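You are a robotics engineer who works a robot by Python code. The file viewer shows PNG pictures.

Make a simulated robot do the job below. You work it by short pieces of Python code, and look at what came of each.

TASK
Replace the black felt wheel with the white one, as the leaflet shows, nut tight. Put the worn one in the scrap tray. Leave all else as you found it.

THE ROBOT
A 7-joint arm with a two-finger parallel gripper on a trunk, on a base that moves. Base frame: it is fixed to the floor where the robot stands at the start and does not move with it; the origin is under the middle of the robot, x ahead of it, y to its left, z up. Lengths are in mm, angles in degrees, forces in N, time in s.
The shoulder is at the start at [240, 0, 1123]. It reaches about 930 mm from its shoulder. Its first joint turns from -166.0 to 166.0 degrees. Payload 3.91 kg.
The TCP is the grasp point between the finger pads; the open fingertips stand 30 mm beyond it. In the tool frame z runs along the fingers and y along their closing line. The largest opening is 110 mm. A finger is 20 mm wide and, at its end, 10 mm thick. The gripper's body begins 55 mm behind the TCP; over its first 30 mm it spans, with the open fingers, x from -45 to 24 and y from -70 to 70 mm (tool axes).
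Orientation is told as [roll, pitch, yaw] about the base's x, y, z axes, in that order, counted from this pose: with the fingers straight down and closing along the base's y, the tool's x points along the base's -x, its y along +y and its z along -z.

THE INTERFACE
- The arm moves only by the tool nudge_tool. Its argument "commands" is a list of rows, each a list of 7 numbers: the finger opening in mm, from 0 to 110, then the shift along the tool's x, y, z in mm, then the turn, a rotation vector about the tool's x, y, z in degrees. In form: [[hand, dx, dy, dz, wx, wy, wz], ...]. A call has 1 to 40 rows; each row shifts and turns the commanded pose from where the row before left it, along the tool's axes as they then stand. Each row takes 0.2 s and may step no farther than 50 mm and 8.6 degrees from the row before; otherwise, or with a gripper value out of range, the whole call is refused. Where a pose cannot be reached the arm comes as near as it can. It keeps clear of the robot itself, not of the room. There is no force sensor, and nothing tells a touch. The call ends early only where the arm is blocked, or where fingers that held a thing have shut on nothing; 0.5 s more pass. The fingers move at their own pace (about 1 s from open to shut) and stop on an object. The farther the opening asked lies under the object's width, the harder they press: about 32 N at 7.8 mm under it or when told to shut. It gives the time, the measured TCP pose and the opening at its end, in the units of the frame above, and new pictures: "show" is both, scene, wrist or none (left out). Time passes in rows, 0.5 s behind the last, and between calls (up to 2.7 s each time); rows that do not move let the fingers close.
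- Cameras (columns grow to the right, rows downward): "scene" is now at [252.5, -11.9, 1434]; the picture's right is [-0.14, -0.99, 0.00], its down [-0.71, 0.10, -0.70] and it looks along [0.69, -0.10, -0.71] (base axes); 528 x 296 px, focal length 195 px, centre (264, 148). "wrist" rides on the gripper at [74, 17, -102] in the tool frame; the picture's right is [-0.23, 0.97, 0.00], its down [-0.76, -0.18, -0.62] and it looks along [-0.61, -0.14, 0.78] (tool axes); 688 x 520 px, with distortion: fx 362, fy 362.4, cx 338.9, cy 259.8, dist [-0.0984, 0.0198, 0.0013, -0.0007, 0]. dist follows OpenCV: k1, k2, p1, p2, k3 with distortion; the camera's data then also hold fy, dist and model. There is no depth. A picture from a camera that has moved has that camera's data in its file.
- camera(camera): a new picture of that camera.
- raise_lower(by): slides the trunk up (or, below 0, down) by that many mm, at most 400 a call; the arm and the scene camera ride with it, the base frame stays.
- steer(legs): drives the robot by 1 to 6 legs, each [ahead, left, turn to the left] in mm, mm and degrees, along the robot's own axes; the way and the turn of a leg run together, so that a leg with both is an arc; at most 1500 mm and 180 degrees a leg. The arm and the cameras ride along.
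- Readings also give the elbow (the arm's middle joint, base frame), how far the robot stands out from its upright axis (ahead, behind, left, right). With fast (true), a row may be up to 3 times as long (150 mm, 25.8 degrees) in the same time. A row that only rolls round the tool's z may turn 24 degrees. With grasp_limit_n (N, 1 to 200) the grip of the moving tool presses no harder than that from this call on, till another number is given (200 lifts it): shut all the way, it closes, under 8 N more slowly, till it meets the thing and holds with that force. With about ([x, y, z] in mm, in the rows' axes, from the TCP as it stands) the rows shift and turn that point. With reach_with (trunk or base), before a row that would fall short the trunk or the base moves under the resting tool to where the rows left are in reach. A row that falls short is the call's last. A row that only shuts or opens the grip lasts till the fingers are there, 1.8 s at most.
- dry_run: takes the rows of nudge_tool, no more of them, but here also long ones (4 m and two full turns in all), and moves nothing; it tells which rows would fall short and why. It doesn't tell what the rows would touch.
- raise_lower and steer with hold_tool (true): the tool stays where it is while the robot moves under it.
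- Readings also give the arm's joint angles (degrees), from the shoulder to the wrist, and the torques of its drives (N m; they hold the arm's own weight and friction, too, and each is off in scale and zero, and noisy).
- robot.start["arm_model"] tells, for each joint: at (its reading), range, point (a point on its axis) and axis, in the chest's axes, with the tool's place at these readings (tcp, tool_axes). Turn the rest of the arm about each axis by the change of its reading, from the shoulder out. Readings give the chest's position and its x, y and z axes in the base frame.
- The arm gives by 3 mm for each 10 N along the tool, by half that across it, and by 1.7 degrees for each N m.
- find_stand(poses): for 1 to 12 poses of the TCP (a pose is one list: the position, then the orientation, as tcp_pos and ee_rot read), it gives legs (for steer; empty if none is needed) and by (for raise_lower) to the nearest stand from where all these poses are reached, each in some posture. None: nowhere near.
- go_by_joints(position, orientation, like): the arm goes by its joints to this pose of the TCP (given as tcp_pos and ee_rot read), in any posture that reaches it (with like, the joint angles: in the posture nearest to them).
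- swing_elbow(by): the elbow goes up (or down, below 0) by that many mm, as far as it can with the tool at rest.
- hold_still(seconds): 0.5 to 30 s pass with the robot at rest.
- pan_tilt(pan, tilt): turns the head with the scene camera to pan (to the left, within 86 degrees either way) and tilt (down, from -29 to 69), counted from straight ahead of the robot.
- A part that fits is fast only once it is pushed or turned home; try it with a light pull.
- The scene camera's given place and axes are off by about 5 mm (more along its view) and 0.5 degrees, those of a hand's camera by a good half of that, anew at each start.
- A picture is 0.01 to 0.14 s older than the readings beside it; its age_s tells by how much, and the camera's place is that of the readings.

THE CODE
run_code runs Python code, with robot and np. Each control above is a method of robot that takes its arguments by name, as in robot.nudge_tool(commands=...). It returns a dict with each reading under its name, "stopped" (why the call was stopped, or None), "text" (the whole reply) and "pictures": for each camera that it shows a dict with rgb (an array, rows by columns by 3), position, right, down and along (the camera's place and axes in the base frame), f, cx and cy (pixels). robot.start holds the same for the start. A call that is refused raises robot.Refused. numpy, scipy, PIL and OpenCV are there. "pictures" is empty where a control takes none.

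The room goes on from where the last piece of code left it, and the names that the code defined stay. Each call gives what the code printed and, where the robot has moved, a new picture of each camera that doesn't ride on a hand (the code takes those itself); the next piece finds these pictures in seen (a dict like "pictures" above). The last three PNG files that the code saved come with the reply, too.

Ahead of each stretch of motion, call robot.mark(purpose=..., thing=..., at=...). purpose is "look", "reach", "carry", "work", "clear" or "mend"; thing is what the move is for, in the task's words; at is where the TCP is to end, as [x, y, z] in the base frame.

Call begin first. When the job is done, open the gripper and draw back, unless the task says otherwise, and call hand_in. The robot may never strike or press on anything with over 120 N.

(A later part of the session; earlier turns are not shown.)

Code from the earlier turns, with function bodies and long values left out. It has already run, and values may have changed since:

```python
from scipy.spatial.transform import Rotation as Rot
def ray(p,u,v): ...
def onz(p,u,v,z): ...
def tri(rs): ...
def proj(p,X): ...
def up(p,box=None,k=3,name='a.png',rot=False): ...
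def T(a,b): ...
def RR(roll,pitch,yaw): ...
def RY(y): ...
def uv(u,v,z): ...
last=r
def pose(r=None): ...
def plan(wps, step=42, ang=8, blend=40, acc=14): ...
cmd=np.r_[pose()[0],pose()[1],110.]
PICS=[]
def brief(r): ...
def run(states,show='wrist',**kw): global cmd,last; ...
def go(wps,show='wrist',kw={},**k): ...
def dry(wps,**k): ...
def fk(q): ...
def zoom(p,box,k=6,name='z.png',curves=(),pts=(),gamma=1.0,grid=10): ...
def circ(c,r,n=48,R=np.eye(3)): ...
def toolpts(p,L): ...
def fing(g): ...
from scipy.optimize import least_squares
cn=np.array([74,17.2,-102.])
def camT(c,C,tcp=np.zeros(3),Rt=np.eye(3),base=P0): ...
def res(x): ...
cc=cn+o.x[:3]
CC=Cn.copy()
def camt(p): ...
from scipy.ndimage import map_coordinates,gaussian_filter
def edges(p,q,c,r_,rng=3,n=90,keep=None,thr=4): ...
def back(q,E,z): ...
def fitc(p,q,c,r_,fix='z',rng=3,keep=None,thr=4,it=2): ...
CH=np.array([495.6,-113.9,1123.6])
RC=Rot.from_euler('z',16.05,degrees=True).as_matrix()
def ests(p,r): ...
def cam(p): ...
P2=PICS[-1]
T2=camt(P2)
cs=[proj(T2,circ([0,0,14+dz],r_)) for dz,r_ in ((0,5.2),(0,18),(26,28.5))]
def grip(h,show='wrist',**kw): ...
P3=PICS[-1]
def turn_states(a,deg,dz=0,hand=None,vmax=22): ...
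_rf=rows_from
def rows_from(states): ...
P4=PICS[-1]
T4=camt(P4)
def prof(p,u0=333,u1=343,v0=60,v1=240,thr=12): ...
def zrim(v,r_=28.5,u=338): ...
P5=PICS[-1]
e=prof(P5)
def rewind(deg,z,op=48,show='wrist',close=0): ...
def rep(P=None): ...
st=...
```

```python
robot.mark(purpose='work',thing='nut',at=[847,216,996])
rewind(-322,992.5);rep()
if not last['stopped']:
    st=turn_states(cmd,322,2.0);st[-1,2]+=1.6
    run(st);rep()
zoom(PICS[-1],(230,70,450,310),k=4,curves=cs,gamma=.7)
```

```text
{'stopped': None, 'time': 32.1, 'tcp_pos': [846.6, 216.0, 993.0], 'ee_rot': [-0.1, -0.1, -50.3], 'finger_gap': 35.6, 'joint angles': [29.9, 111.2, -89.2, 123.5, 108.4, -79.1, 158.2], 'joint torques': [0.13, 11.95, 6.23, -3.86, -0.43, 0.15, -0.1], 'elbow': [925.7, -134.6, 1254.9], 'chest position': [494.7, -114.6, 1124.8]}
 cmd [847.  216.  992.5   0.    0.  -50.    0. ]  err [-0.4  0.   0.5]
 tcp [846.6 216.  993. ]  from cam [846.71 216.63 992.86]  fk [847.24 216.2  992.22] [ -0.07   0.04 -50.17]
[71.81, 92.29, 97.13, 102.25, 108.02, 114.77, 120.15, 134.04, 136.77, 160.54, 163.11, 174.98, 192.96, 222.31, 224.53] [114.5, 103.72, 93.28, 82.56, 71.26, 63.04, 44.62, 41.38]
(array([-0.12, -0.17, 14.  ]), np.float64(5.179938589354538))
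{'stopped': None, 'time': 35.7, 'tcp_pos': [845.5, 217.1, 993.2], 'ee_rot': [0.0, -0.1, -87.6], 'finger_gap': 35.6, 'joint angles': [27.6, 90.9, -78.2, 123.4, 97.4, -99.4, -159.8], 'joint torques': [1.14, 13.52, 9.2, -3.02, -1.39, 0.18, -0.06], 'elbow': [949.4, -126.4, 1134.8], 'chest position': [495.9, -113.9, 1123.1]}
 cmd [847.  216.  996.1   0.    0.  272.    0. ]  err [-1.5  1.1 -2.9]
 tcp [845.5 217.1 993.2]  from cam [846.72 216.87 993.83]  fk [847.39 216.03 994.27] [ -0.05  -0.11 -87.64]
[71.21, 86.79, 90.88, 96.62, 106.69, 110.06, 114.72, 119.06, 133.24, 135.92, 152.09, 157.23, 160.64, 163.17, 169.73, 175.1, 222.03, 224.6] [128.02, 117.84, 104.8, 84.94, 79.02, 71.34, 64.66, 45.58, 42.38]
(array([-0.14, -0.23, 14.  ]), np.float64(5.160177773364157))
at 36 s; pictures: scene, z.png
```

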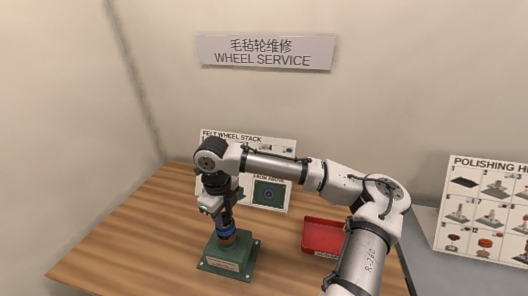

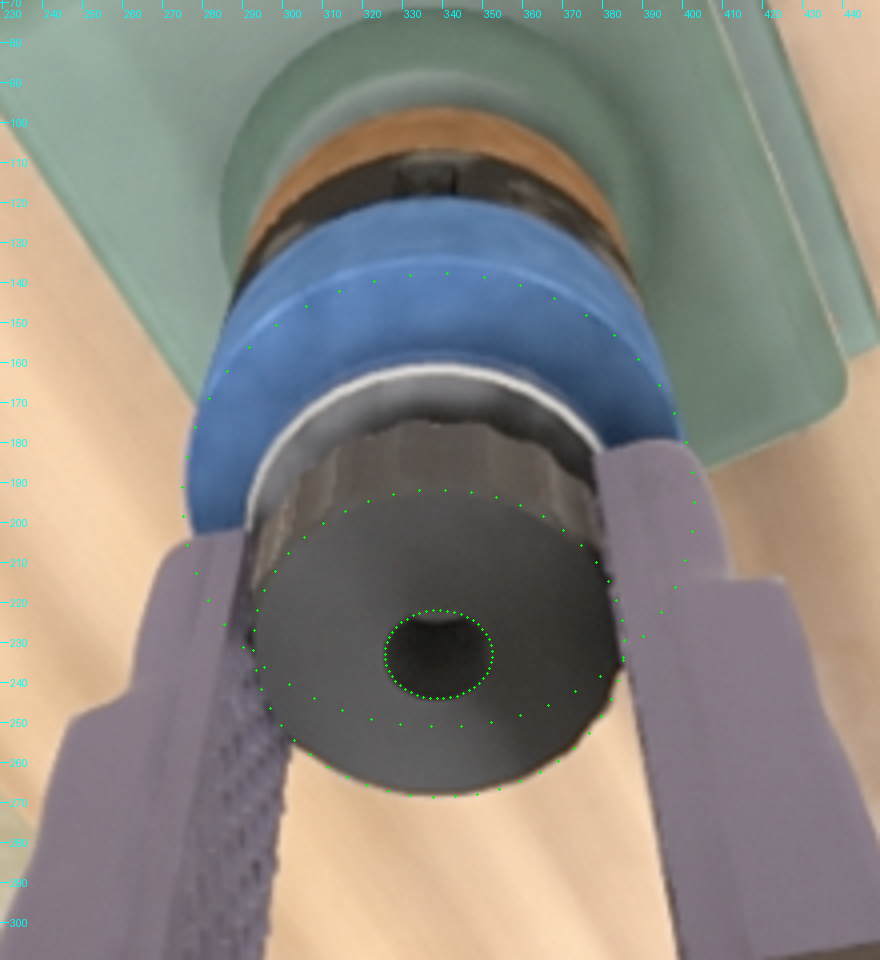

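```python
robot.mark(purpose='work',thing='nut',at=[847,216,997])
rewind(-322,993.2);rep()
if not last['stopped']:
    st=turn_states(cmd,322,1.4);st[-1,2]+=2.2
    run(st);rep()
zoom(PICS[-1],(230,70,450,310),k=4,curves=cs,gamma=.7)
```

```text
{'stopped': None, 'time': 41.0, 'tcp_pos': [847.8, 215.9, 993.2], 'ee_rot': [-0.3, -0.1, -50.2], 'finger_gap': 35.6, 'joint angles': [29.8, 111.3, -89.1, 123.3, 108.7, -79.3, 158.1], 'joint torques': [0.37, 11.83, 6.43, -3.44, -0.56, 0.23, -0.07], 'elbow': [922.6, -132.6, 1255.5], 'chest position': [495.9, -114.0, 1123.0]}
 cmd [847.  216.  993.2   0.    0.  -50.    0. ]  err [ 0.8 -0.1  0. ]
 tcp [847.8 215.9 993.2]  from cam [845.86 216.16 994.12]  fk [847.21 216.53 993.52] [ -0.22  -0.02 -50.18]
[70.87, 90.21, 96.34, 101.35, 107.03, 113.81, 119.23, 133.15, 135.9, 153.32, 157.23, 160.77, 163.44, 175.13, 193.3, 225.01] [119.46, 105.42, 95.04, 84.34, 72.78, 64.4, 45.68, 42.4]
(array([-0.39, -0.27, 14.  ]), np.float64(5.19712909506048))
{'stopped': None, 'time': 44.6, 'tcp_pos': [846.1, 214.9, 995.3], 'ee_rot': [-0.1, -0.2, -87.8], 'finger_gap': 35.6, 'joint angles': [27.4, 90.7, -78.0, 123.4, 97.4, -99.8, -159.5], 'joint torques': [-0.03, 13.38, 9.11, -2.76, -1.17, 0.06, -0.06], 'elbow': [950.8, -123.2, 1135.8], 'chest position': [496.1, -114.0, 1123.1]}
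 cmd [847.  216.  996.8   0.    0.  272.    0. ]  err [-0.9 -1.1 -1.5]
 tcp [846.1 214.9 995.3]  from cam [845.99 215.53 995.29]  fk [846.52 216.14 994.82] [ -0.06  -0.24 -87.74]
[70.45, 85.83, 90.15, 95.66, 98.52, 105.69, 109.07, 113.72, 118.14, 132.17, 134.71, 151.93, 157.24, 160.8, 163.34, 170.18, 175.37, 225.07] [130.54, 119.6, 106.9, 100.78, 86.76, 80.72, 72.94, 66.04, 46.9, 43.8]
(array([-0.43, -0.36, 14.  ]), np.float64(5.155053510135328))
at 45 s; pictures: scene, z.png
```

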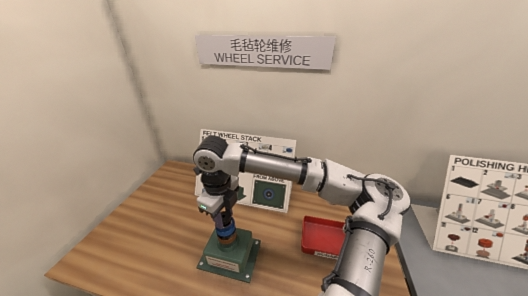

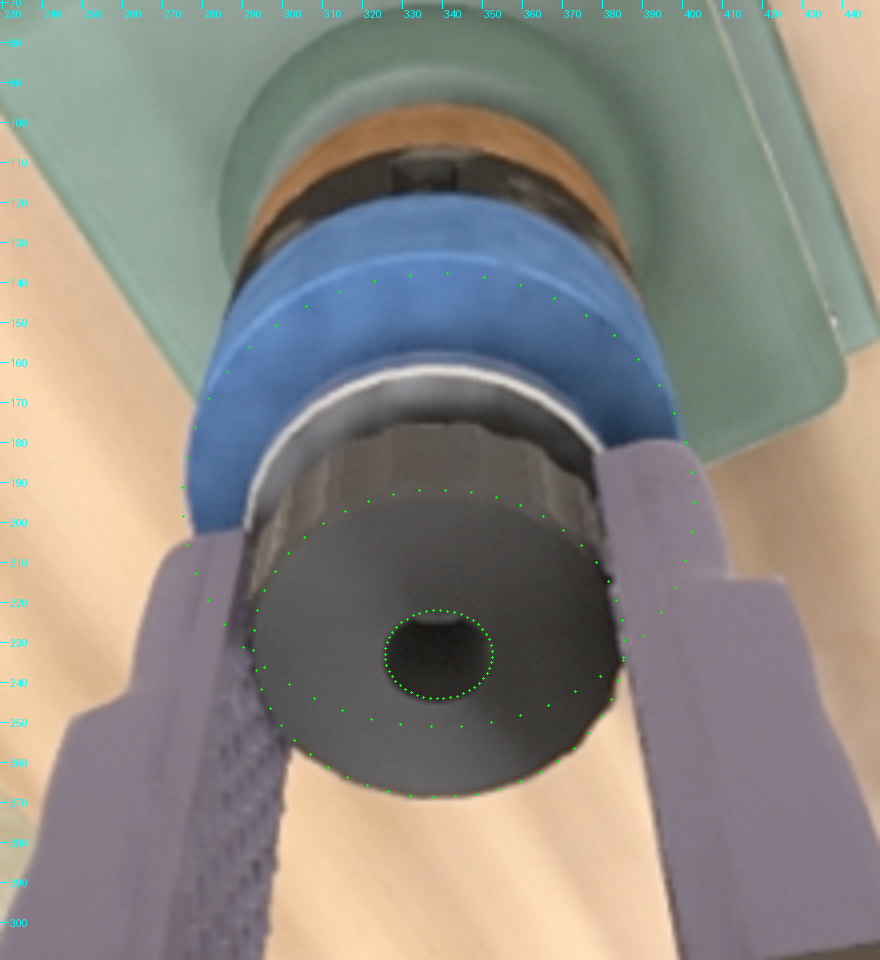

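```python
robot.mark(purpose='work',thing='nut',at=[847,216,998])
rewind(-322,994.5);rep()
if not last['stopped']:
    st=turn_states(cmd,322,1.4);st[-1,2]+=2.6
    run(st);rep()
zoom(PICS[-1],(230,70,450,310),k=4,curves=cs,gamma=.7)
```

```text
{'stopped': None, 'time': 49.9, 'tcp_pos': [846.3, 215.3, 994.8], 'ee_rot': [-0.2, 0.0, -50.2], 'finger_gap': 35.4, 'joint angles': [29.9, 111.4, -89.0, 123.2, 108.9, -79.3, 157.9], 'joint torques': [0.92, 12.02, 6.53, -4.23, -1.0, 0.55, -0.05], 'elbow': [924.6, -132.1, 1254.2], 'chest position': [495.8, -114.1, 1123.2]}
 cmd [847.  216.  994.5   0.    0.  -50.    0. ]  err [-0.7 -0.7  0.3]
 tcp [846.3 215.3 994.8]  from cam [846.98 215.71 995.26]  fk [847.75 216.47 994.61] [ -0.24   0.06 -50.17]
[70.63, 90.06, 95.92, 100.86, 106.33, 112.89, 118.23, 131.87, 134.44, 157.21, 160.72, 163.27, 175.1, 193.05, 224.98] [119.82, 106.32, 96.02, 85.6, 74.28, 65.9, 47.26, 44.14]
(array([-0.38, -0.35, 14.  ]), np.float64(5.194538805818514))
{'stopped': None, 'time': 53.5, 'tcp_pos': [846.1, 214.8, 995.9], 'ee_rot': [-0.2, -0.1, -87.8], 'finger_gap': 35.4, 'joint angles': [27.4, 90.3, -77.6, 123.4, 97.4, -100.3, -159.5], 'joint torques': [1.18, 13.94, 10.28, -3.06, -1.46, 0.33, -0.1], 'elbow': [951.0, -121.6, 1135.6], 'chest position': [496.1, -113.9, 1123.3]}
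 cmd [847.  216.  998.5   0.    0.  272.    0. ]  err [-0.9 -1.2 -2.6]
 tcp [846.1 214.8 995.9]  from cam [846.   215.4  995.89]  fk [846.5  215.56 995.91] [ -0.18  -0.23 -87.73]
[69.87, 85.02, 90.19, 95.06, 97.62, 104.85, 108.06, 112.78, 117.16, 131.01, 133.31, 152.29, 157.2, 160.71, 163.23, 170.2, 175.25, 222.27, 225.05] [132.7, 119.5, 108.22, 102.68, 88.32, 82.5, 74.46, 67.52, 48.34, 45.5]
(array([-0.4 , -0.39, 14.  ]), np.float64(5.175288854959151))
at 53 s; pictures: scene, z.png
```

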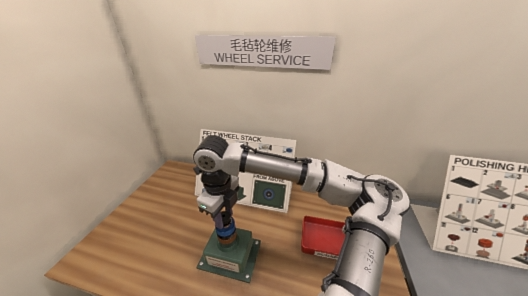

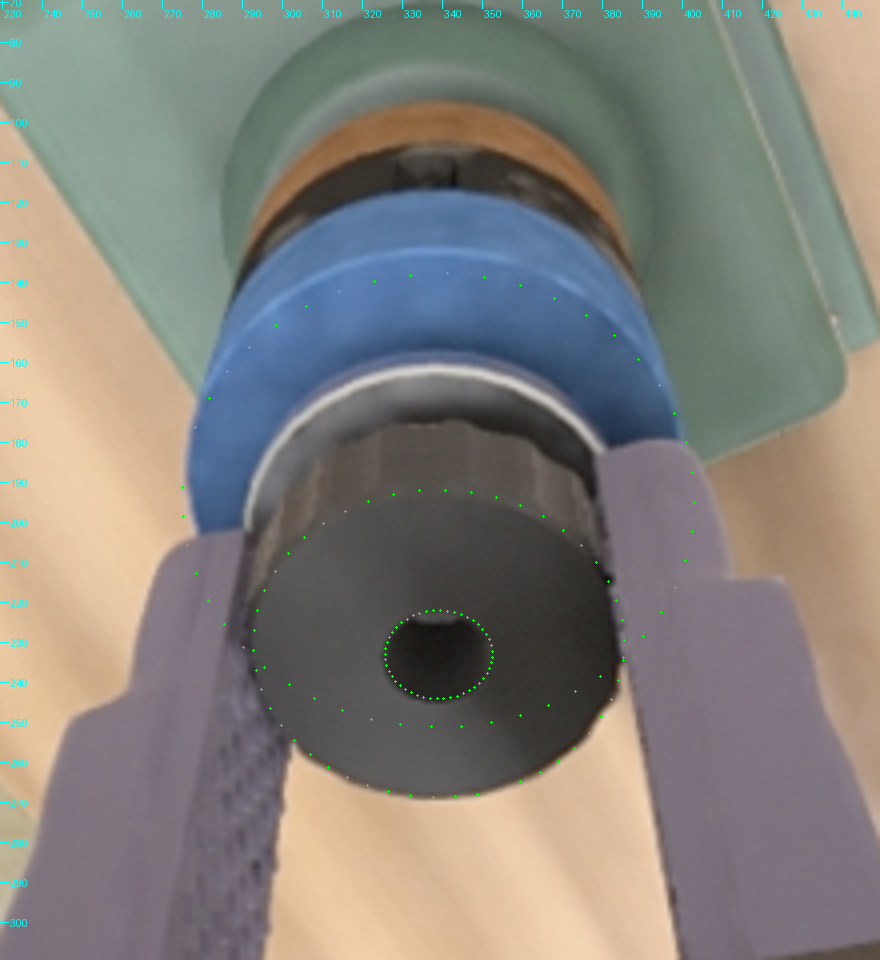

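```python
robot.mark(purpose='work',thing='nut',at=[847,216,1000])
rewind(-322,995.8);rep()
if not last['stopped']:
    st=turn_states(cmd,322,1.4);st[-1,2]+=2.6
    run(st);rep()
zoom(PICS[-1],(230,70,450,310),k=3,curves=cs,gamma=.7)
```

```text
{'stopped': None, 'time': 58.4, 'tcp_pos': [847.8, 215.4, 995.5], 'ee_rot': [-0.2, -0.3, -50.2], 'finger_gap': 35.8, 'joint angles': [29.8, 110.1, -88.3, 123.2, 108.1, -80.9, 158.4], 'joint torques': [0.36, 11.64, 6.66, -3.86, -0.77, 0.34, -0.06], 'elbow': [925.2, -133.2, 1251.8], 'chest position': [493.9, -114.5, 1125.2]}
 cmd [847.  216.  995.8   0.    0.  -50.    0. ]  err [ 0.8 -0.6 -0.3]
 tcp [847.8 215.4 995.5]  from cam [846.82 216.2  995.55]  fk [847.87 215.58 994.67] [ -0.35  -0.29 -50.17]
[68.16, 87.4, 93.33, 98.24, 103.93, 110.59, 116.03, 118.94, 129.85, 132.17, 155.97, 159.72, 162.18, 174.03, 192.3, 224.21] [126.46, 112.1, 101.38, 90.06, 78.12, 69.28, 64.84, 49.8, 46.9]
(array([-0.05, -0.4 , 14.  ]), np.float64(5.244935589198497))
{'stopped': None, 'time': 62.1, 'tcp_pos': [847.4, 215.0, 998.5], 'ee_rot': [-0.4, -0.2, -87.8], 'finger_gap': 35.8, 'joint angles': [27.8, 92.4, -78.3, 123.1, 98.8, -98.5, -160.0], 'joint torques': [-0.42, 13.41, 8.01, -2.85, -0.98, 0.71, -0.03], 'elbow': [949.8, -128.5, 1145.7], 'chest position': [493.9, -114.5, 1124.7]}
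 cmd [847.  216.  999.8   0.    0.  272.    0. ]  err [ 0.4 -1.  -1.3]
 tcp [847.4 215.  998.5]  from cam [847.26 215.11 999.78]  fk [847.48 215.9  998.86] [ -0.29  -0.17 -87.72]
[68.56, 83.72, 88.88, 93.27, 103.04, 106.07, 110.51, 114.94, 128.37, 131.04, 147.15, 151.11, 155.88, 159.69, 162.15, 169.79, 174.14, 221.75, 224.35] [122.72, 112.24, 91.74, 86.08, 78.26, 70.98, 51.7, 48.3]
(array([ 0.03, -0.44, 14.  ]), np.float64(5.192003789002714))
at 62 s; pictures: scene, z.png
```

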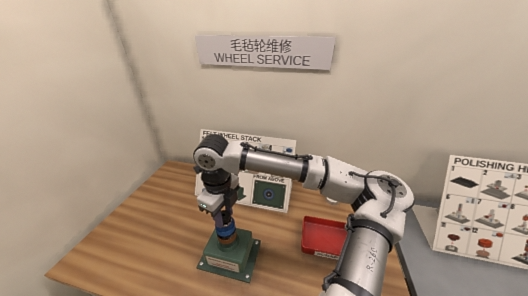

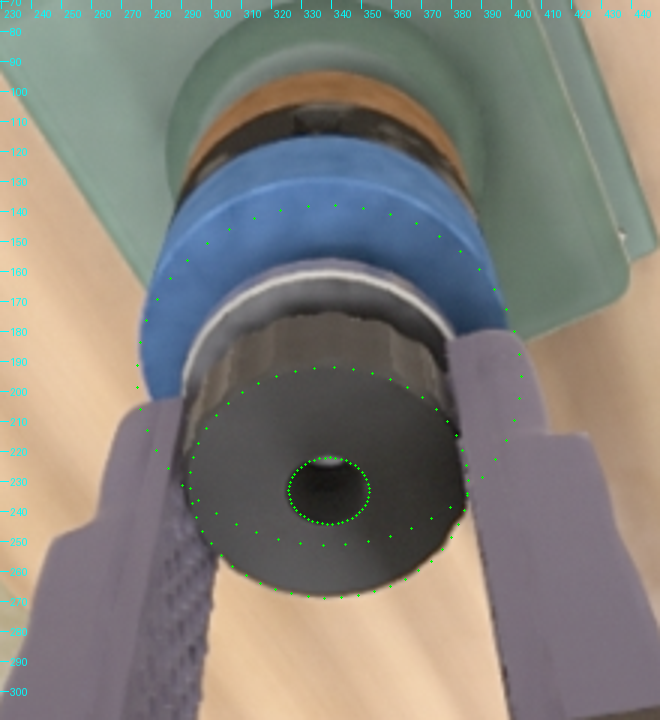

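```python
def est(P=None):
    P=P or PICS[-1];t,Rm,_,_=fk(last['joint angles'])
    return (P['tcp']+P['position']-RR(*P['rot'])@cn+CH+RC@t)/3
robot.mark(purpose='carry',thing='nut',at=[847,216,1030])
go([[847,216,1006,0,0,272,0]]);rep()
if est()[2]>1003.8:
    go([[847,216,1034,0,0,272,0]])
zoom(PICS[-1],(230,50,450,310),k=4,gamma=.7)
```

```text
{'stopped': None, 'time': 62.6, 'tcp_pos': [849.0, 216.8, 1006.3], 'ee_rot': [0.1, 0.1, -88.0], 'finger_gap': 35.8, 'joint angles': [27.9, 92.8, -77.4, 123.0, 99.2, -98.9, -159.9], 'joint torques': [0.43, 12.66, 6.78, -1.09, 0.01, 0.08, -0.06], 'elbow': [950.8, -127.1, 1150.2], 'chest position': [494.2, -114.2, 1124.7]}
 cmd [ 847.  216. 1006.    0.    0.  272.    0.]  err [2.  0.8 0.3]
 tcp [ 849.   216.8 1006.3]  from cam [ 848.16  215.83 1005.64]  fk [ 848.77  215.67 1005.74] [  0.07   0.1  -87.92]
[69.34, 83.71, 88.44, 92.88, 103.07, 104.91, 113.17, 125.74, 128.04, 146.47, 150.39, 155.88, 159.7, 162.14, 169.58, 174.07, 224.19] [123.82, 113.14, 91.7, 88.22, 73.82, 55.2, 52.14]
(array([ 0.03, -0.43, 14.  ]), np.float64(5.202398162549068))
{'stopped': 'stopped in row 2: the held thing left the tool; the commanded pose is now the measured one', 'time': 63.5, 'tcp_pos': [849.5, 217.0, 1034.7], 'ee_rot': [0.1, 0.2, -88.0], 'finger_gap': 0.1, 'joint angles': [27.4, 95.4, -74.5, 121.3, 102.8, -100.1, -160.1], 'joint torques': [-0.15, 11.85, 6.23, -1.34, 0.07, -0.01, -0.03], 'elbow': [948.7, -124.2, 1169.0], 'chest position': [494.1, -114.3, 1125.3]}
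time: 63.5
tcp_pos: [849.5, 217.0, 1034.7]
ee_rot: [0.1, 0.2, -88.0]
finger_gap: 0.1
joint angles: [27.4, 95.4, -74.5, 121.3, 102.8, -100.1, -160.1]
joint torques: [-0.15, 11.85, 6.23, -1.34, 0.07, -0.01, -0.03]
elbow: [948.7, -124.2, 1169.0]
joints allow a turn about the tool's z of: [340.0, -10.0]
trunk travel left (down, up): [-639.0, 43.0]
robot x, y, heading: [358.3, -152.4, 16.1]
stands out: [649.0, 340.0, 340.0, 340.0]
chest position: [494.1, -114.3, 1125.3]
chest axes: [[0.9611, 0.2763, 0.0], [-0.2763, 0.9611, 0.0], [0.0, 0.0, 1.0]]
head pan, tilt: [14.0, 33.9]
stopped in row 2: the held thing left the tool; the commanded pose is now the measured one
 cmd [ 847.  216. 1034.    0.    0.  272.    0.]  err [2.5 1.  0.7]
at 64 s; pictures: scene, z.png
```

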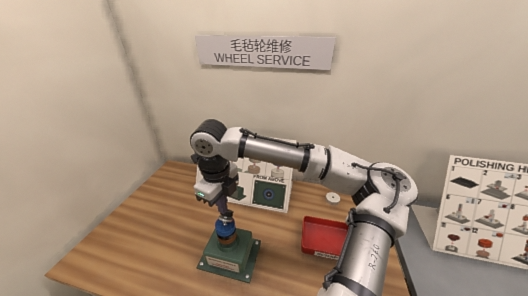

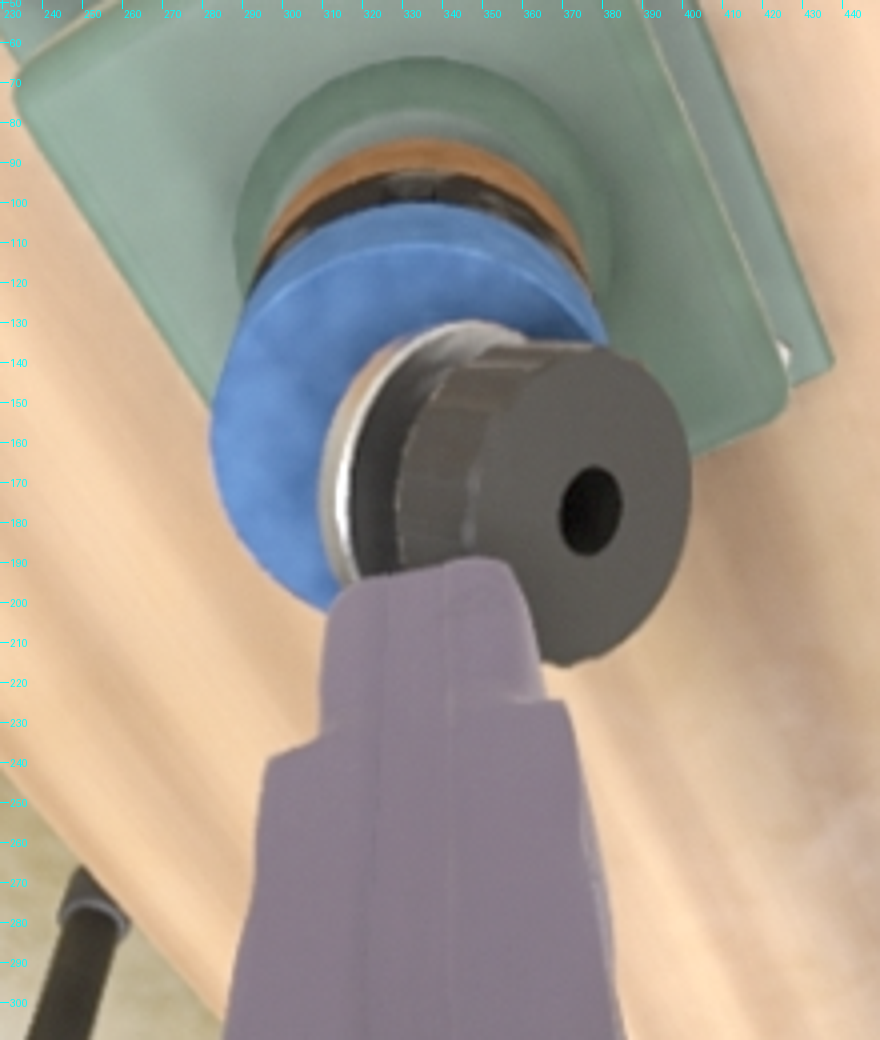

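```python
def snap():
    p=robot.camera(camera='wrist')['pictures']['wrist'];p['tcp']=np.array(last['tcp_pos']);p['rot']=np.array(last['ee_rot']);return p
PA=snap();up(PA,k=2,name='w.png')
zoom(PA,(250,70,450,250),k=6,gamma=.7)
SA=robot.camera(camera='scene')['pictures']['scene'];up(SA,box=(130,150,380,296),k=6,name='s.png')
```

```text
at 64 s; pictures: w.png, z.png, s.png
```

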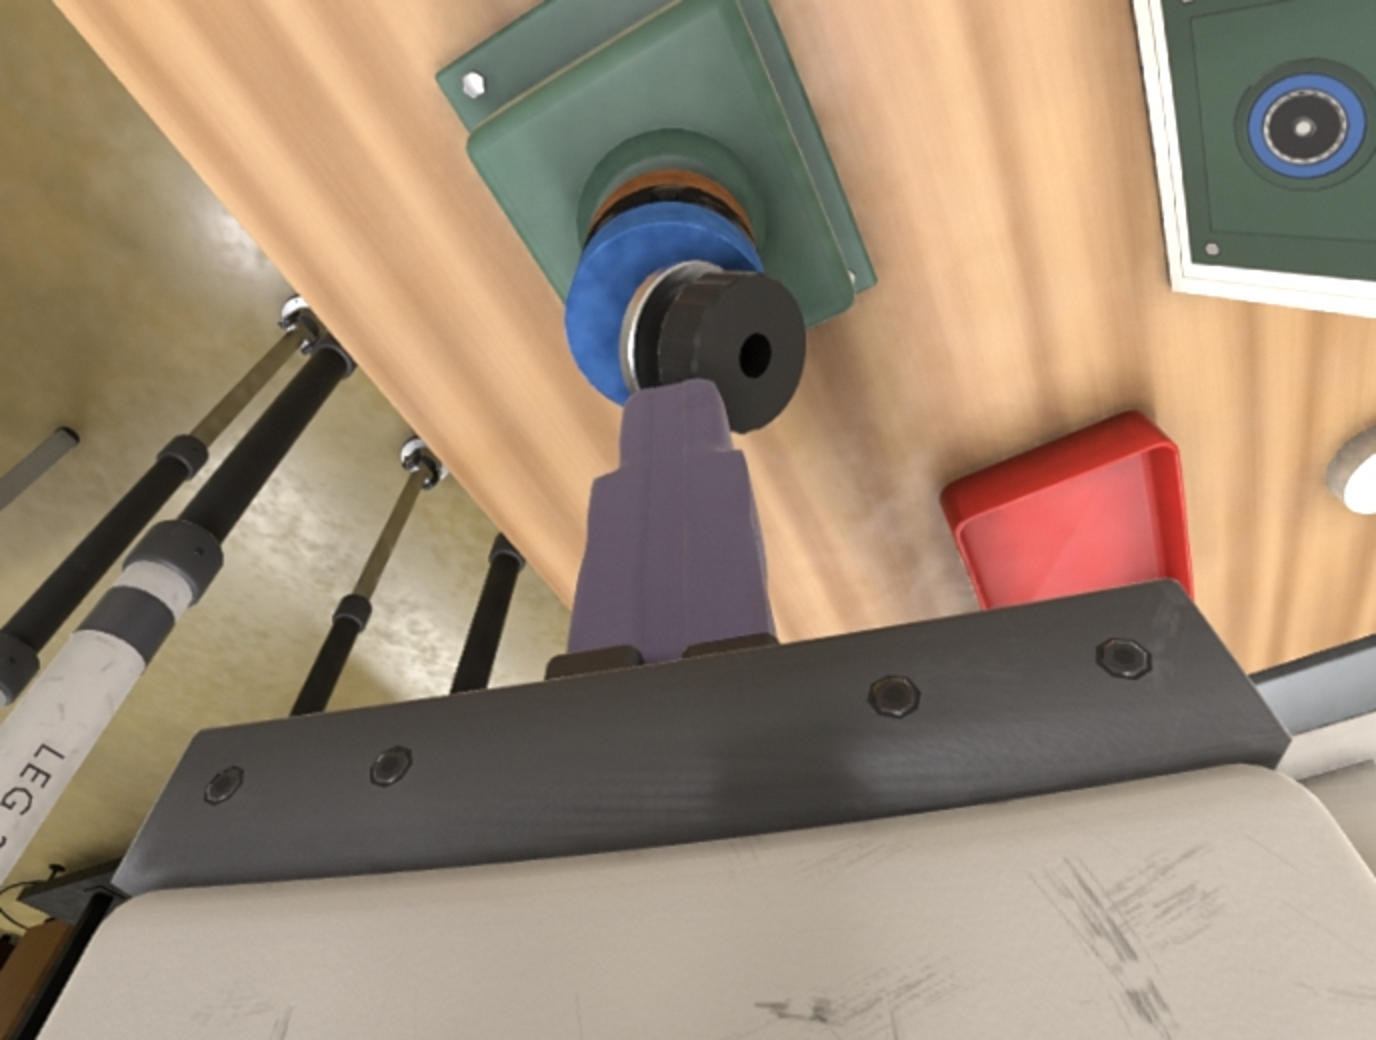

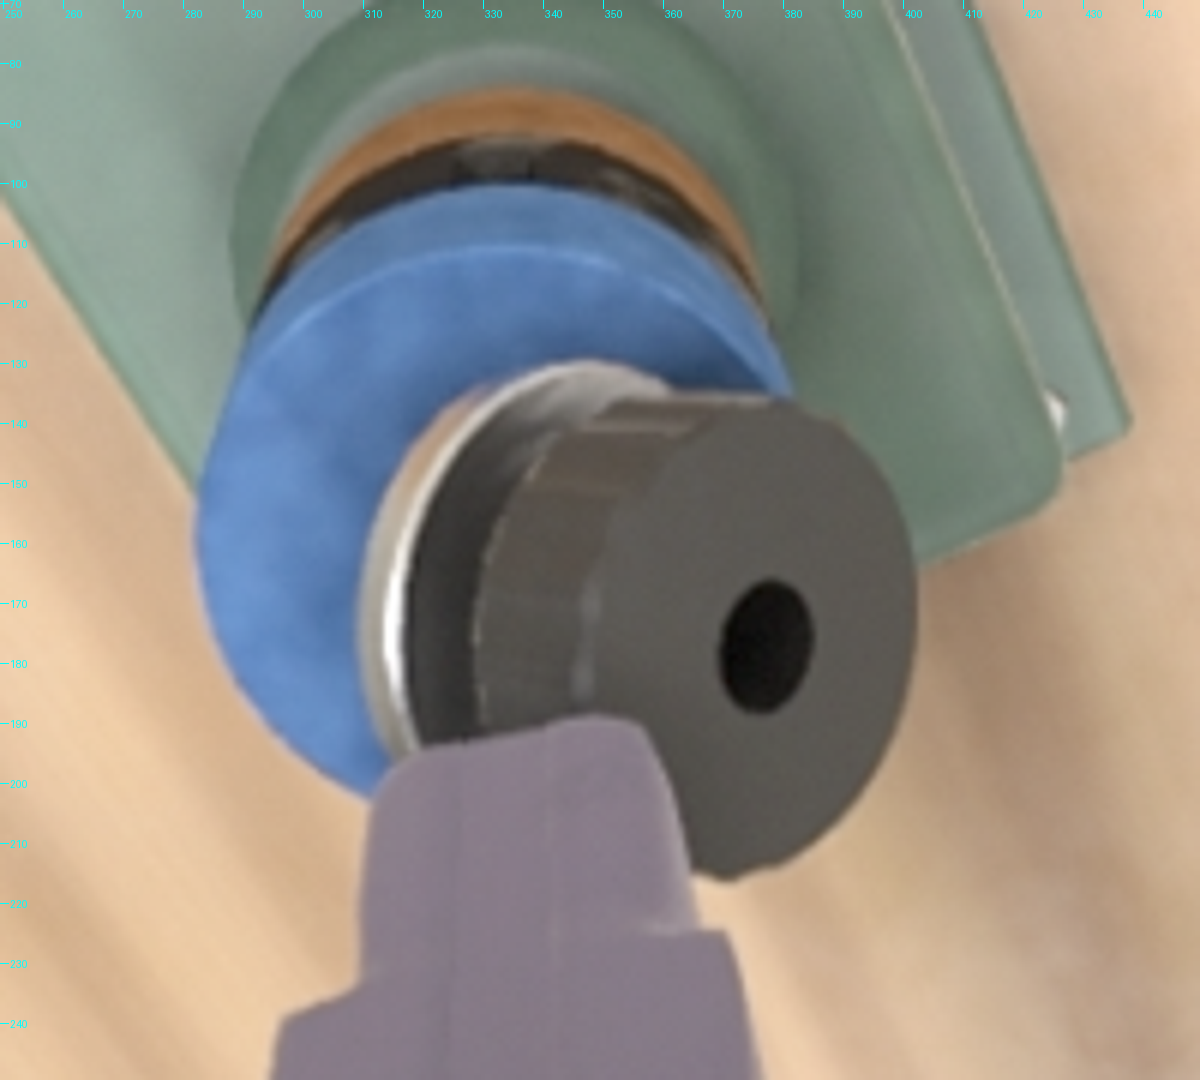

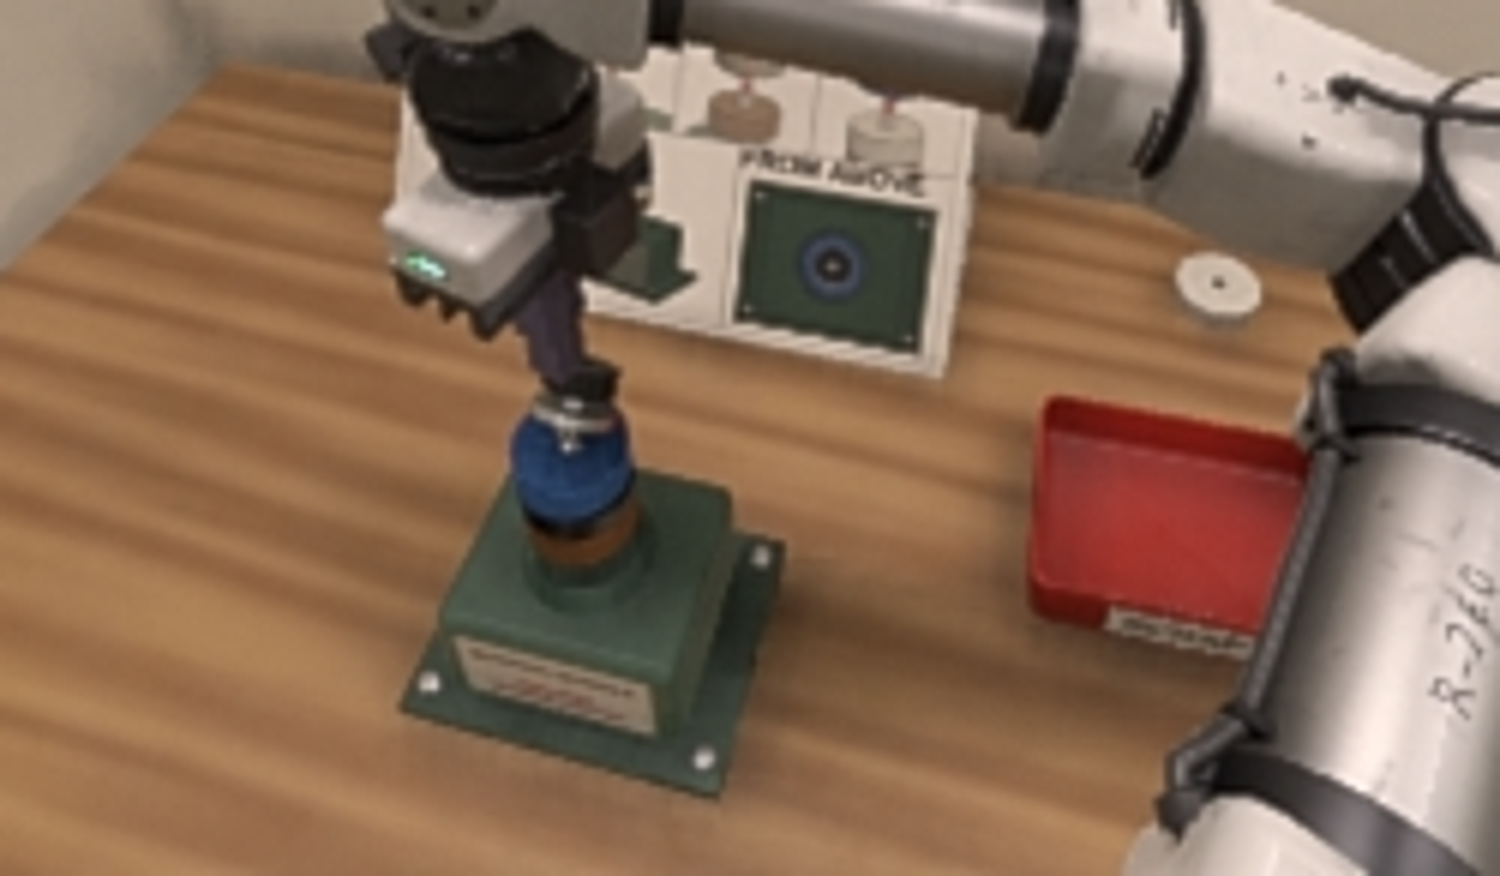

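```python
# nut model from P3
for r_ in (20.5,21,21.5): print(r_,fitc(P3,T2,[-.3,-.3,36],r_,fix='r',keep=lambda u,v:v<178 or (u<300 and v<198))[::3])
Pp=PICS[-2]
def Raxis(a,b): return Rot.from_rotvec([a,b,0],degrees=True).as_matrix()
def px(L,b=(250,70),k=6): return np.array([[b[0]+x/k-.5,b[1]+y/k-.5] for x,y in L])
Eh=px([(815,635),(719,655),(772,578),(760,714),(735,597),(800,690),(803,595),(728,697)])
Et=px([(917,600),(907,520),(870,447),(800,402),(900,720),(860,800),(810,850),(730,880),(602,560),(588,660),(640,470),(700,417)])
Efb=px([(358,620),(366,545),(390,478),(430,420),(364,700),(388,755)])
Eft=px([(590,359),(540,366),(640,371),(384,620),(395,540),(425,465),(470,405),(392,710)])
def cres(q,E,c,R,r_):
    out=[]
    for u,v in E:
        o,d=ray(q,u,v);n=R[:,2];X=o+d*((c-o)@n)/(d@n);out.append(np.linalg.norm(X-c)-r_)
    return out
def f(x):
    R=Raxis(x[3],x[4]);c=x[:3];n=R[:,2]
    return np.r_[cres(T2,Eh,c,R,5.2),cres(T2,Et,c,R,18.2),cres(T2,Eft,c+22.5*n,R,21),cres(T2,Efb,c+26*n,R,21)]
o=least_squares(f,[0,18,45,35,0]);xn=o.x;print(xn,np.std(o.fun));Rn=Raxis(*xn[3:])
print('axis (tool, pointing to flange)',Rn[:,2],'flange bottom centre',xn[:3]+26*Rn[:,2])
b=fitc(PA,T2,[0,-2.5,85],28.5,fix='r',keep=lambda u,v:u<300 and v<185 or v<125);print(b[0],b[3])
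b=fitc(PA,T2,[0,-2.5,85],28.5,fix='z',keep=lambda u,v:u<300 and v<185 or v<125);print(b[0],b[1],b[3])
cv=[proj(T2,circ(xn[:3]+d*Rn[:,2],r_,R=Rn)) for d,r_ in((0,5.2),(0,18.2),(14,18.2),(22.5,21),(26,21))]+[proj(T2,circ(b[0],b[1]))]
zoom(PA,(250,70,450,250),k=6,gamma=.7,curves=cv)
ests(PICS[-1],last)
tA=est(PICS[-1]);RA=RR(*last['ee_rot'])
ntop=tA+RA@xn[:3];nax=-RA@Rn[:,2];print(ntop,nax,ntop-26*nax,'blue',tA+RA@b[0])
cv=[proj(SA,circ(ntop-d*nax,r_,R=RA@Rn,n=20)) for d,r_ in((0,18.2),(26,21))]+[proj(SA,circ(tA+RA@b[0],28.5,n=20))]
zoom(SA,(200,195,250,255),k=16,gamma=.7,curves=cv,name='s.png')
```

```text
20.5 (array([-1.41, -0.51, 37.11]), 0.030215800470475784)
21 (array([-3.36, -0.98, 40.61]), 0.036256825921952895)
21.5 (array([-1.59, -0.61, 37.94]), 0.025364322899832814)
[ 0.76 18.45 53.9  41.67 -6.14] 0.296163053168146
axis (tool, pointing to flange) [-0.1  -0.66  0.74] flange bottom centre [-1.78  1.2  73.19]
[-0.64 -2.82 83.8 ] 0.07304818645170386
[-1.14 -2.96 85.  ] 28.679940727810358 0.07184011812078595
 tcp [ 849.5  217.  1034.7]  from cam [ 849.46  218.61 1034.51]  fk [ 849.42  217.66 1033.85] [ -0.02   0.17 -88.06]
[867.96 219.35 980.49] [0.66 0.12 0.74] [850.84 216.28 961.16] blue [846.68 216.81 949.34]
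at 64 s; pictures: z.png, s.png
```

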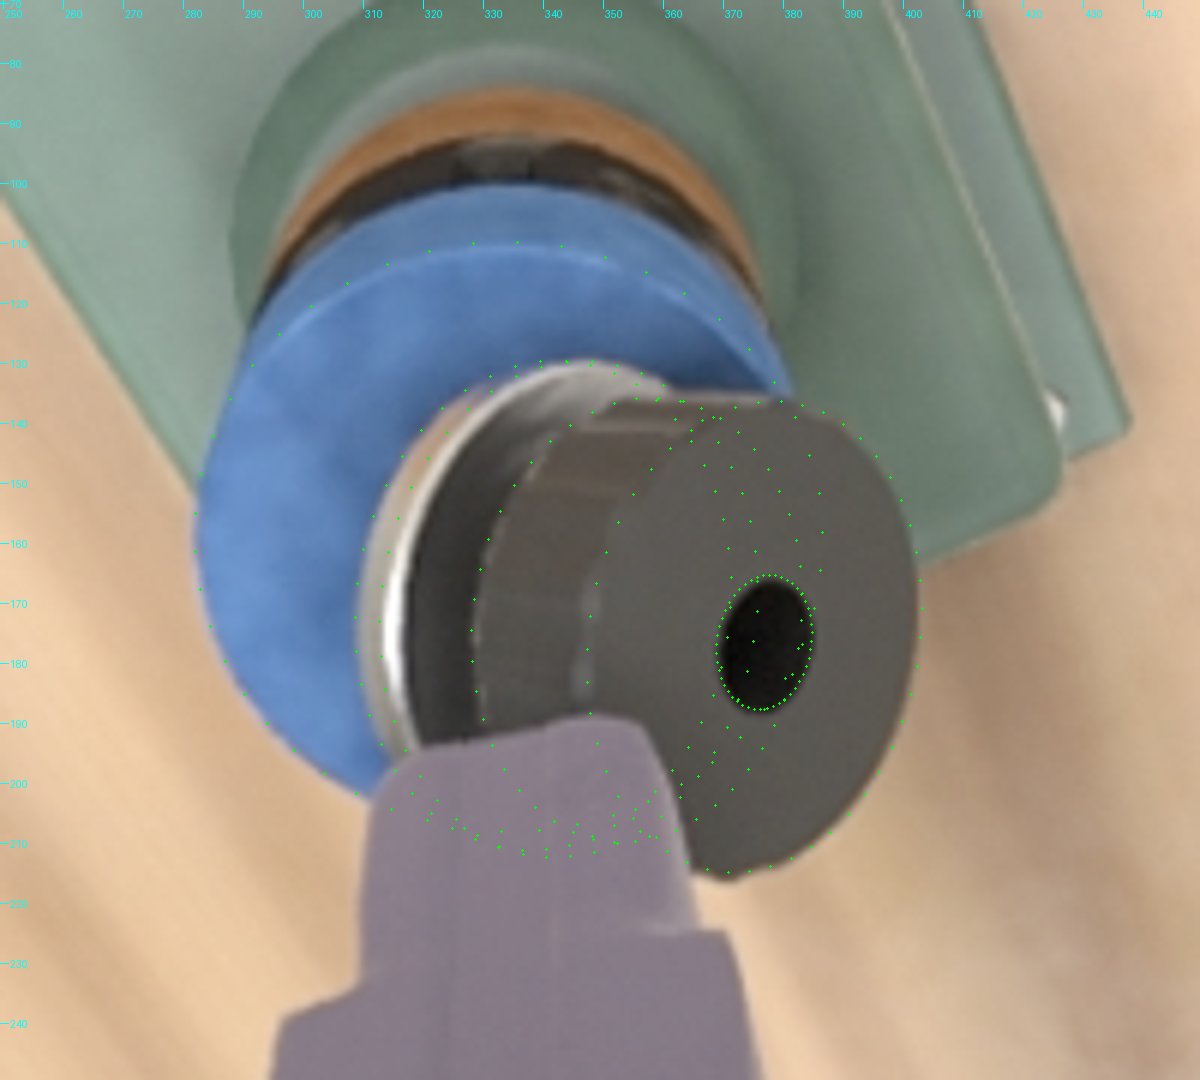

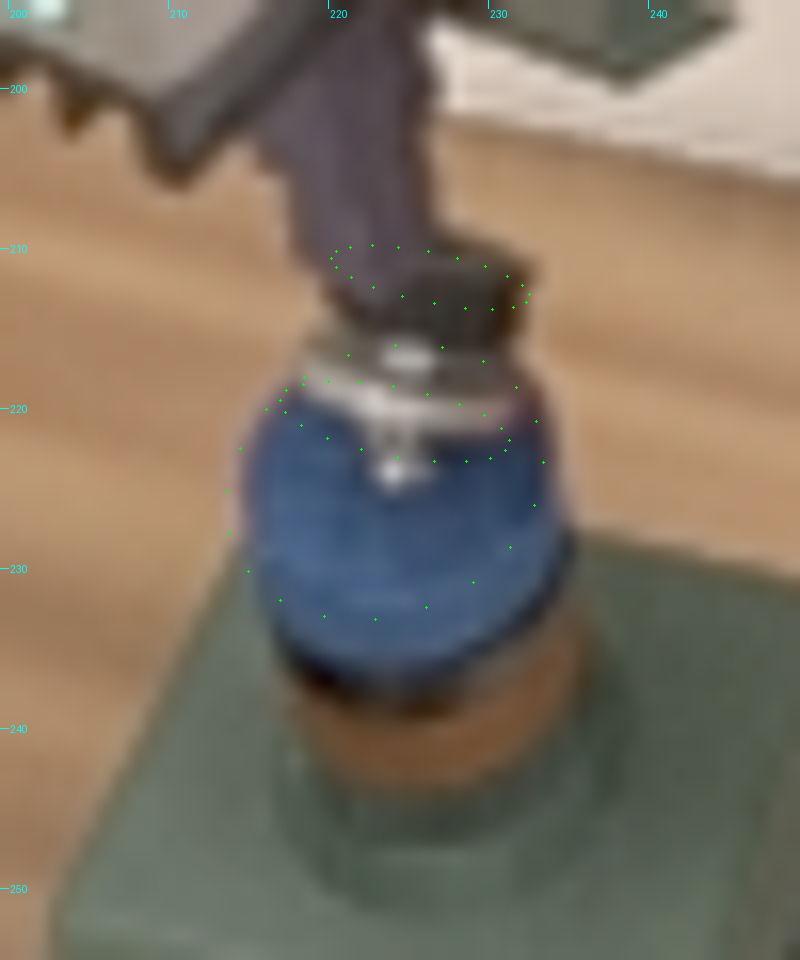

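```python
cmd=np.r_[tA,0.05,0.18,272,0]
ntop=np.array([868,220.4,982.4]);nax=nax/np.linalg.norm(nax)
yawN=180+np.degrees(np.arctan2(nax[1],nax[0]));pitN=-np.degrees(np.arccos(nax[2]));print(yawN,pitN,RR(0,pitN,yawN)[:,2])
wps=[[868,220,1046,0,-12,252,30],np.r_[ntop+44*nax,0,pitN,yawN,60]]
st=plan([cmd]+wps,blend=60)
def fpts(s):
    L=np.array([[x,sy*(g/2+t),30] for x in(-10,10) for sy in(-1,1) for t in(0,10) for g in (0,s[6]/2,s[6])]);return s[:3]+L@RR(*s[3:6]).T
print([round(float(((fpts(s)-ntop)@nax).min()),1) for s in st]);print([round(float(fpts(s)[:,2].min()),1) for s in st])
t=robot.dry_run(commands=rows_from(st))['text'];print(t)
if 'every row' in t:
    robot.mark(purpose='mend',thing='nut',at=list(ntop+13*nax))
    run(st);PB=PICS[-1];ests(PB,last)
    cv=[proj(T2,circ([0,0,44+d],r_)) for d,r_ in((0,5.2),(0,18.2),(26,21))]
    zoom(PB,(240,70,450,270),k=6,gamma=.7,curves=cv)
```

```text
190.17806579973347 -41.99612213296155 [-0.66 -0.12 -0.74]
[-3.8, -2.7, -0.4, 2.9, 5.1, 5.7, 5.2, 4.7, 4.8, 5.4, 6.6, 8.4, 10.9, 12.9, 14.0]
[1004.3, 1005.4, 1007.6, 1010.7, 1011.9, 1010.8, 1007.6, 1004.2, 1001.0, 997.8, 994.7, 991.7, 988.9, 987.0, 986.1]
every row is in reach
{'stopped': None, 'time': 66.8, 'tcp_pos': [897.2, 225.9, 1015.2], 'ee_rot': [0.3, -42.2, -170.1], 'finger_gap': 60.0, 'joint angles': [23.9, 101.5, -95.3, 90.5, 141.6, -98.4, -107.3], 'joint torques': [-0.29, 15.05, 7.25, -1.61, 0.85, -0.4, -0.12], 'elbow': [944.6, -104.0, 1193.9], 'chest position': [494.2, -114.2, 1125.1]}
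 cmd [ 896.98  225.6  1015.1     0.    -42.    190.18   60.  ]  err [0.22 0.3  0.1 ]
 tcp [ 897.2  225.9 1015.2]  from cam [ 896.08  226.7  1015.58]  fk [ 897.75  225.93 1014.29] [   0.21  -42.27 -170.05]
at 67 s; pictures: scene, z.png
```

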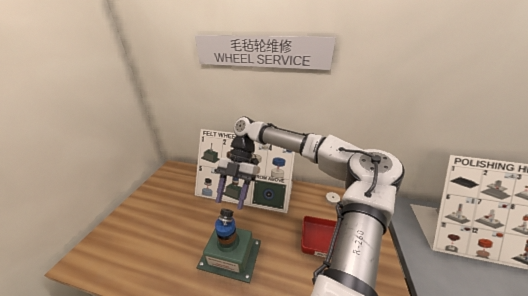

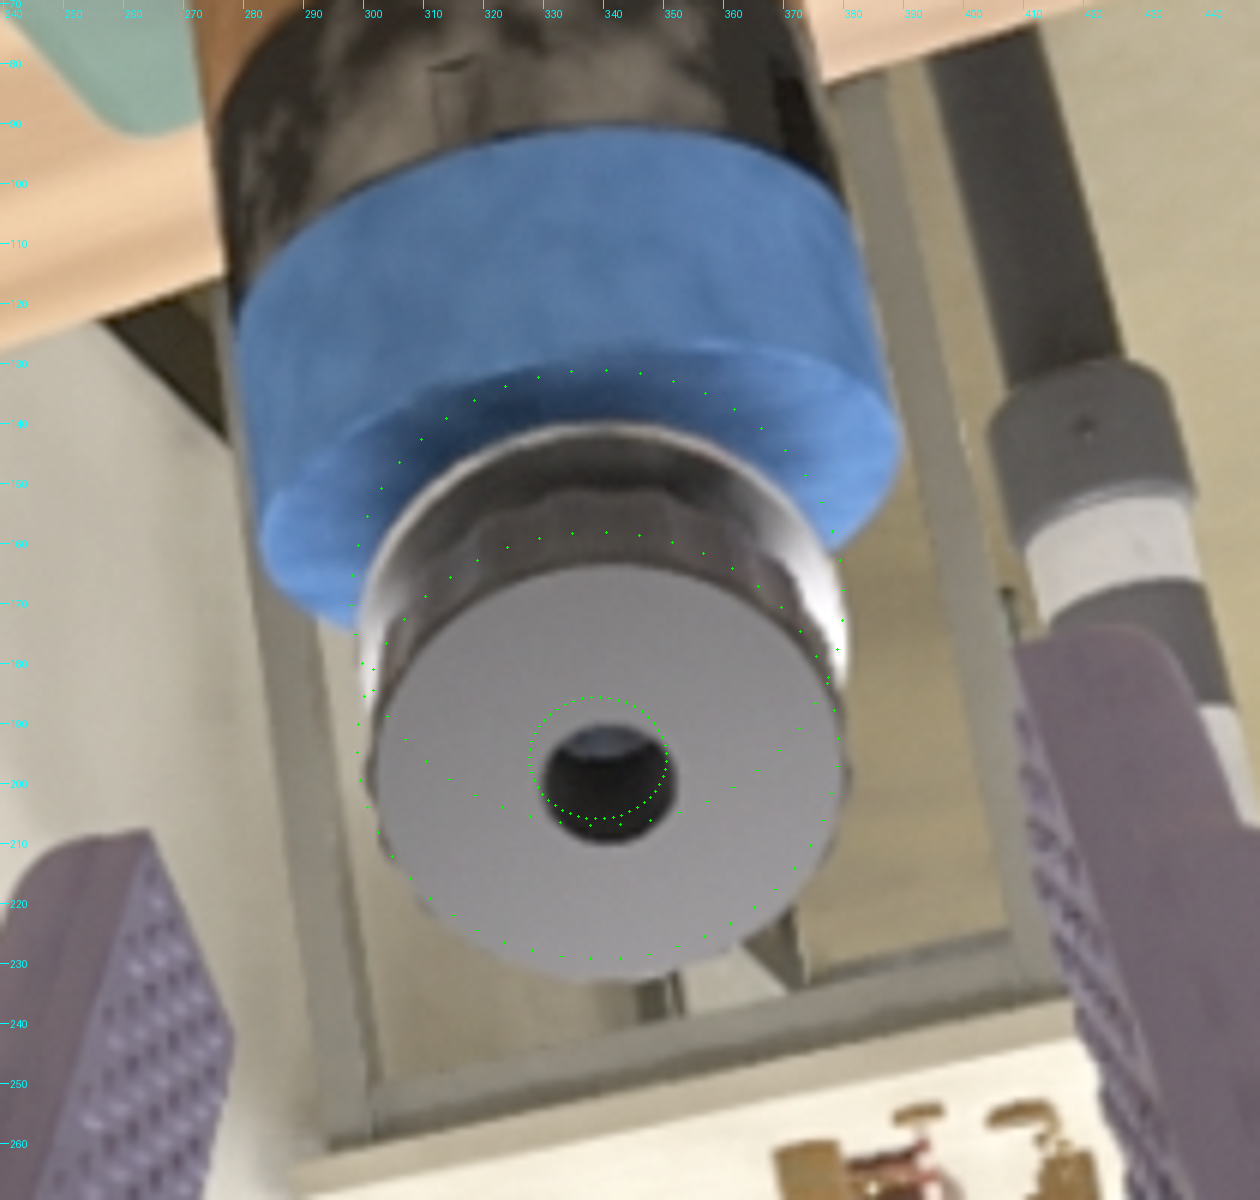

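```python
tB=est(PB);RB=RR(0.25,-42.23,-170.08)
QA=camT(cc,CC,tA,RA);QB=camT(cc,CC,tB,RB)
h=fitc(PB,T2,onz(T2,341,200,44),5.1);print(h[0],h[1])
hb=proj(T2,h[0])[0]
print(tri([ray(QB,*hb),ray(QA,377.2,177.2)]))
tp=fitc(PB,T2,h[0],17.5,keep=lambda u,v:v<200);print('top face',tp[0],tp[1],tp[3])
fl=fitc(PB,T2,h[0]+[0,0,23],20.8,keep=lambda u,v:v<180);print('flange',fl[0],fl[1],fl[3])
h2=fitc(P2,T2,[-.6,-.6,14],5.2);tp2=fitc(P2,T2,h2[0],17.5,keep=lambda u,v:v<225,thr=2);fl2=fitc(P2,T2,h2[0]+[0,0,23],20.8,keep=lambda u,v:v<205)
print(h2[:2],tp2[:2],fl2[:2])
bb=fitc(PB,QB,[847,216.5,949.3],28.5,keep=lambda u,v:v<135 or u<292 or u>383,rng=4);print('blue',bb[0],bb[1],bb[3])
cv=[proj(QB,circ([847,216.3,z],28.5)) for z in(949.3,927.3,905.3)]
zoom(PB,(240,30,450,270),k=5,gamma=.7,curves=cv,pts=np.vstack([tp[2],fl[2],bb[2]]))
```

```text
[-2.42  0.33 44.  ] 5.19339194528148
(array([867.88, 220.65, 984.5 ]), [np.float64(0.32211425059226767), np.float64(0.3221142505921614)])
top face [-2.1   0.47 44.  ] 17.597632047315525 0.0665974723388949
flange [-2.25  0.48 67.  ] 19.99501120125817 0.09835196550198333
(array([-0.66, -0.62, 14.  ]), np.float64(5.227205152165836)) (array([-0.72, -0.56, 14.  ]), np.float64(18.092428635521934)) (array([-1.21, -0.47, 37.  ]), np.float64(21.048617392222695))
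blue [841.35 216.95 949.3 ] 29.33010649318397 0.08157376276378159
at 67 s; pictures: z.png
```

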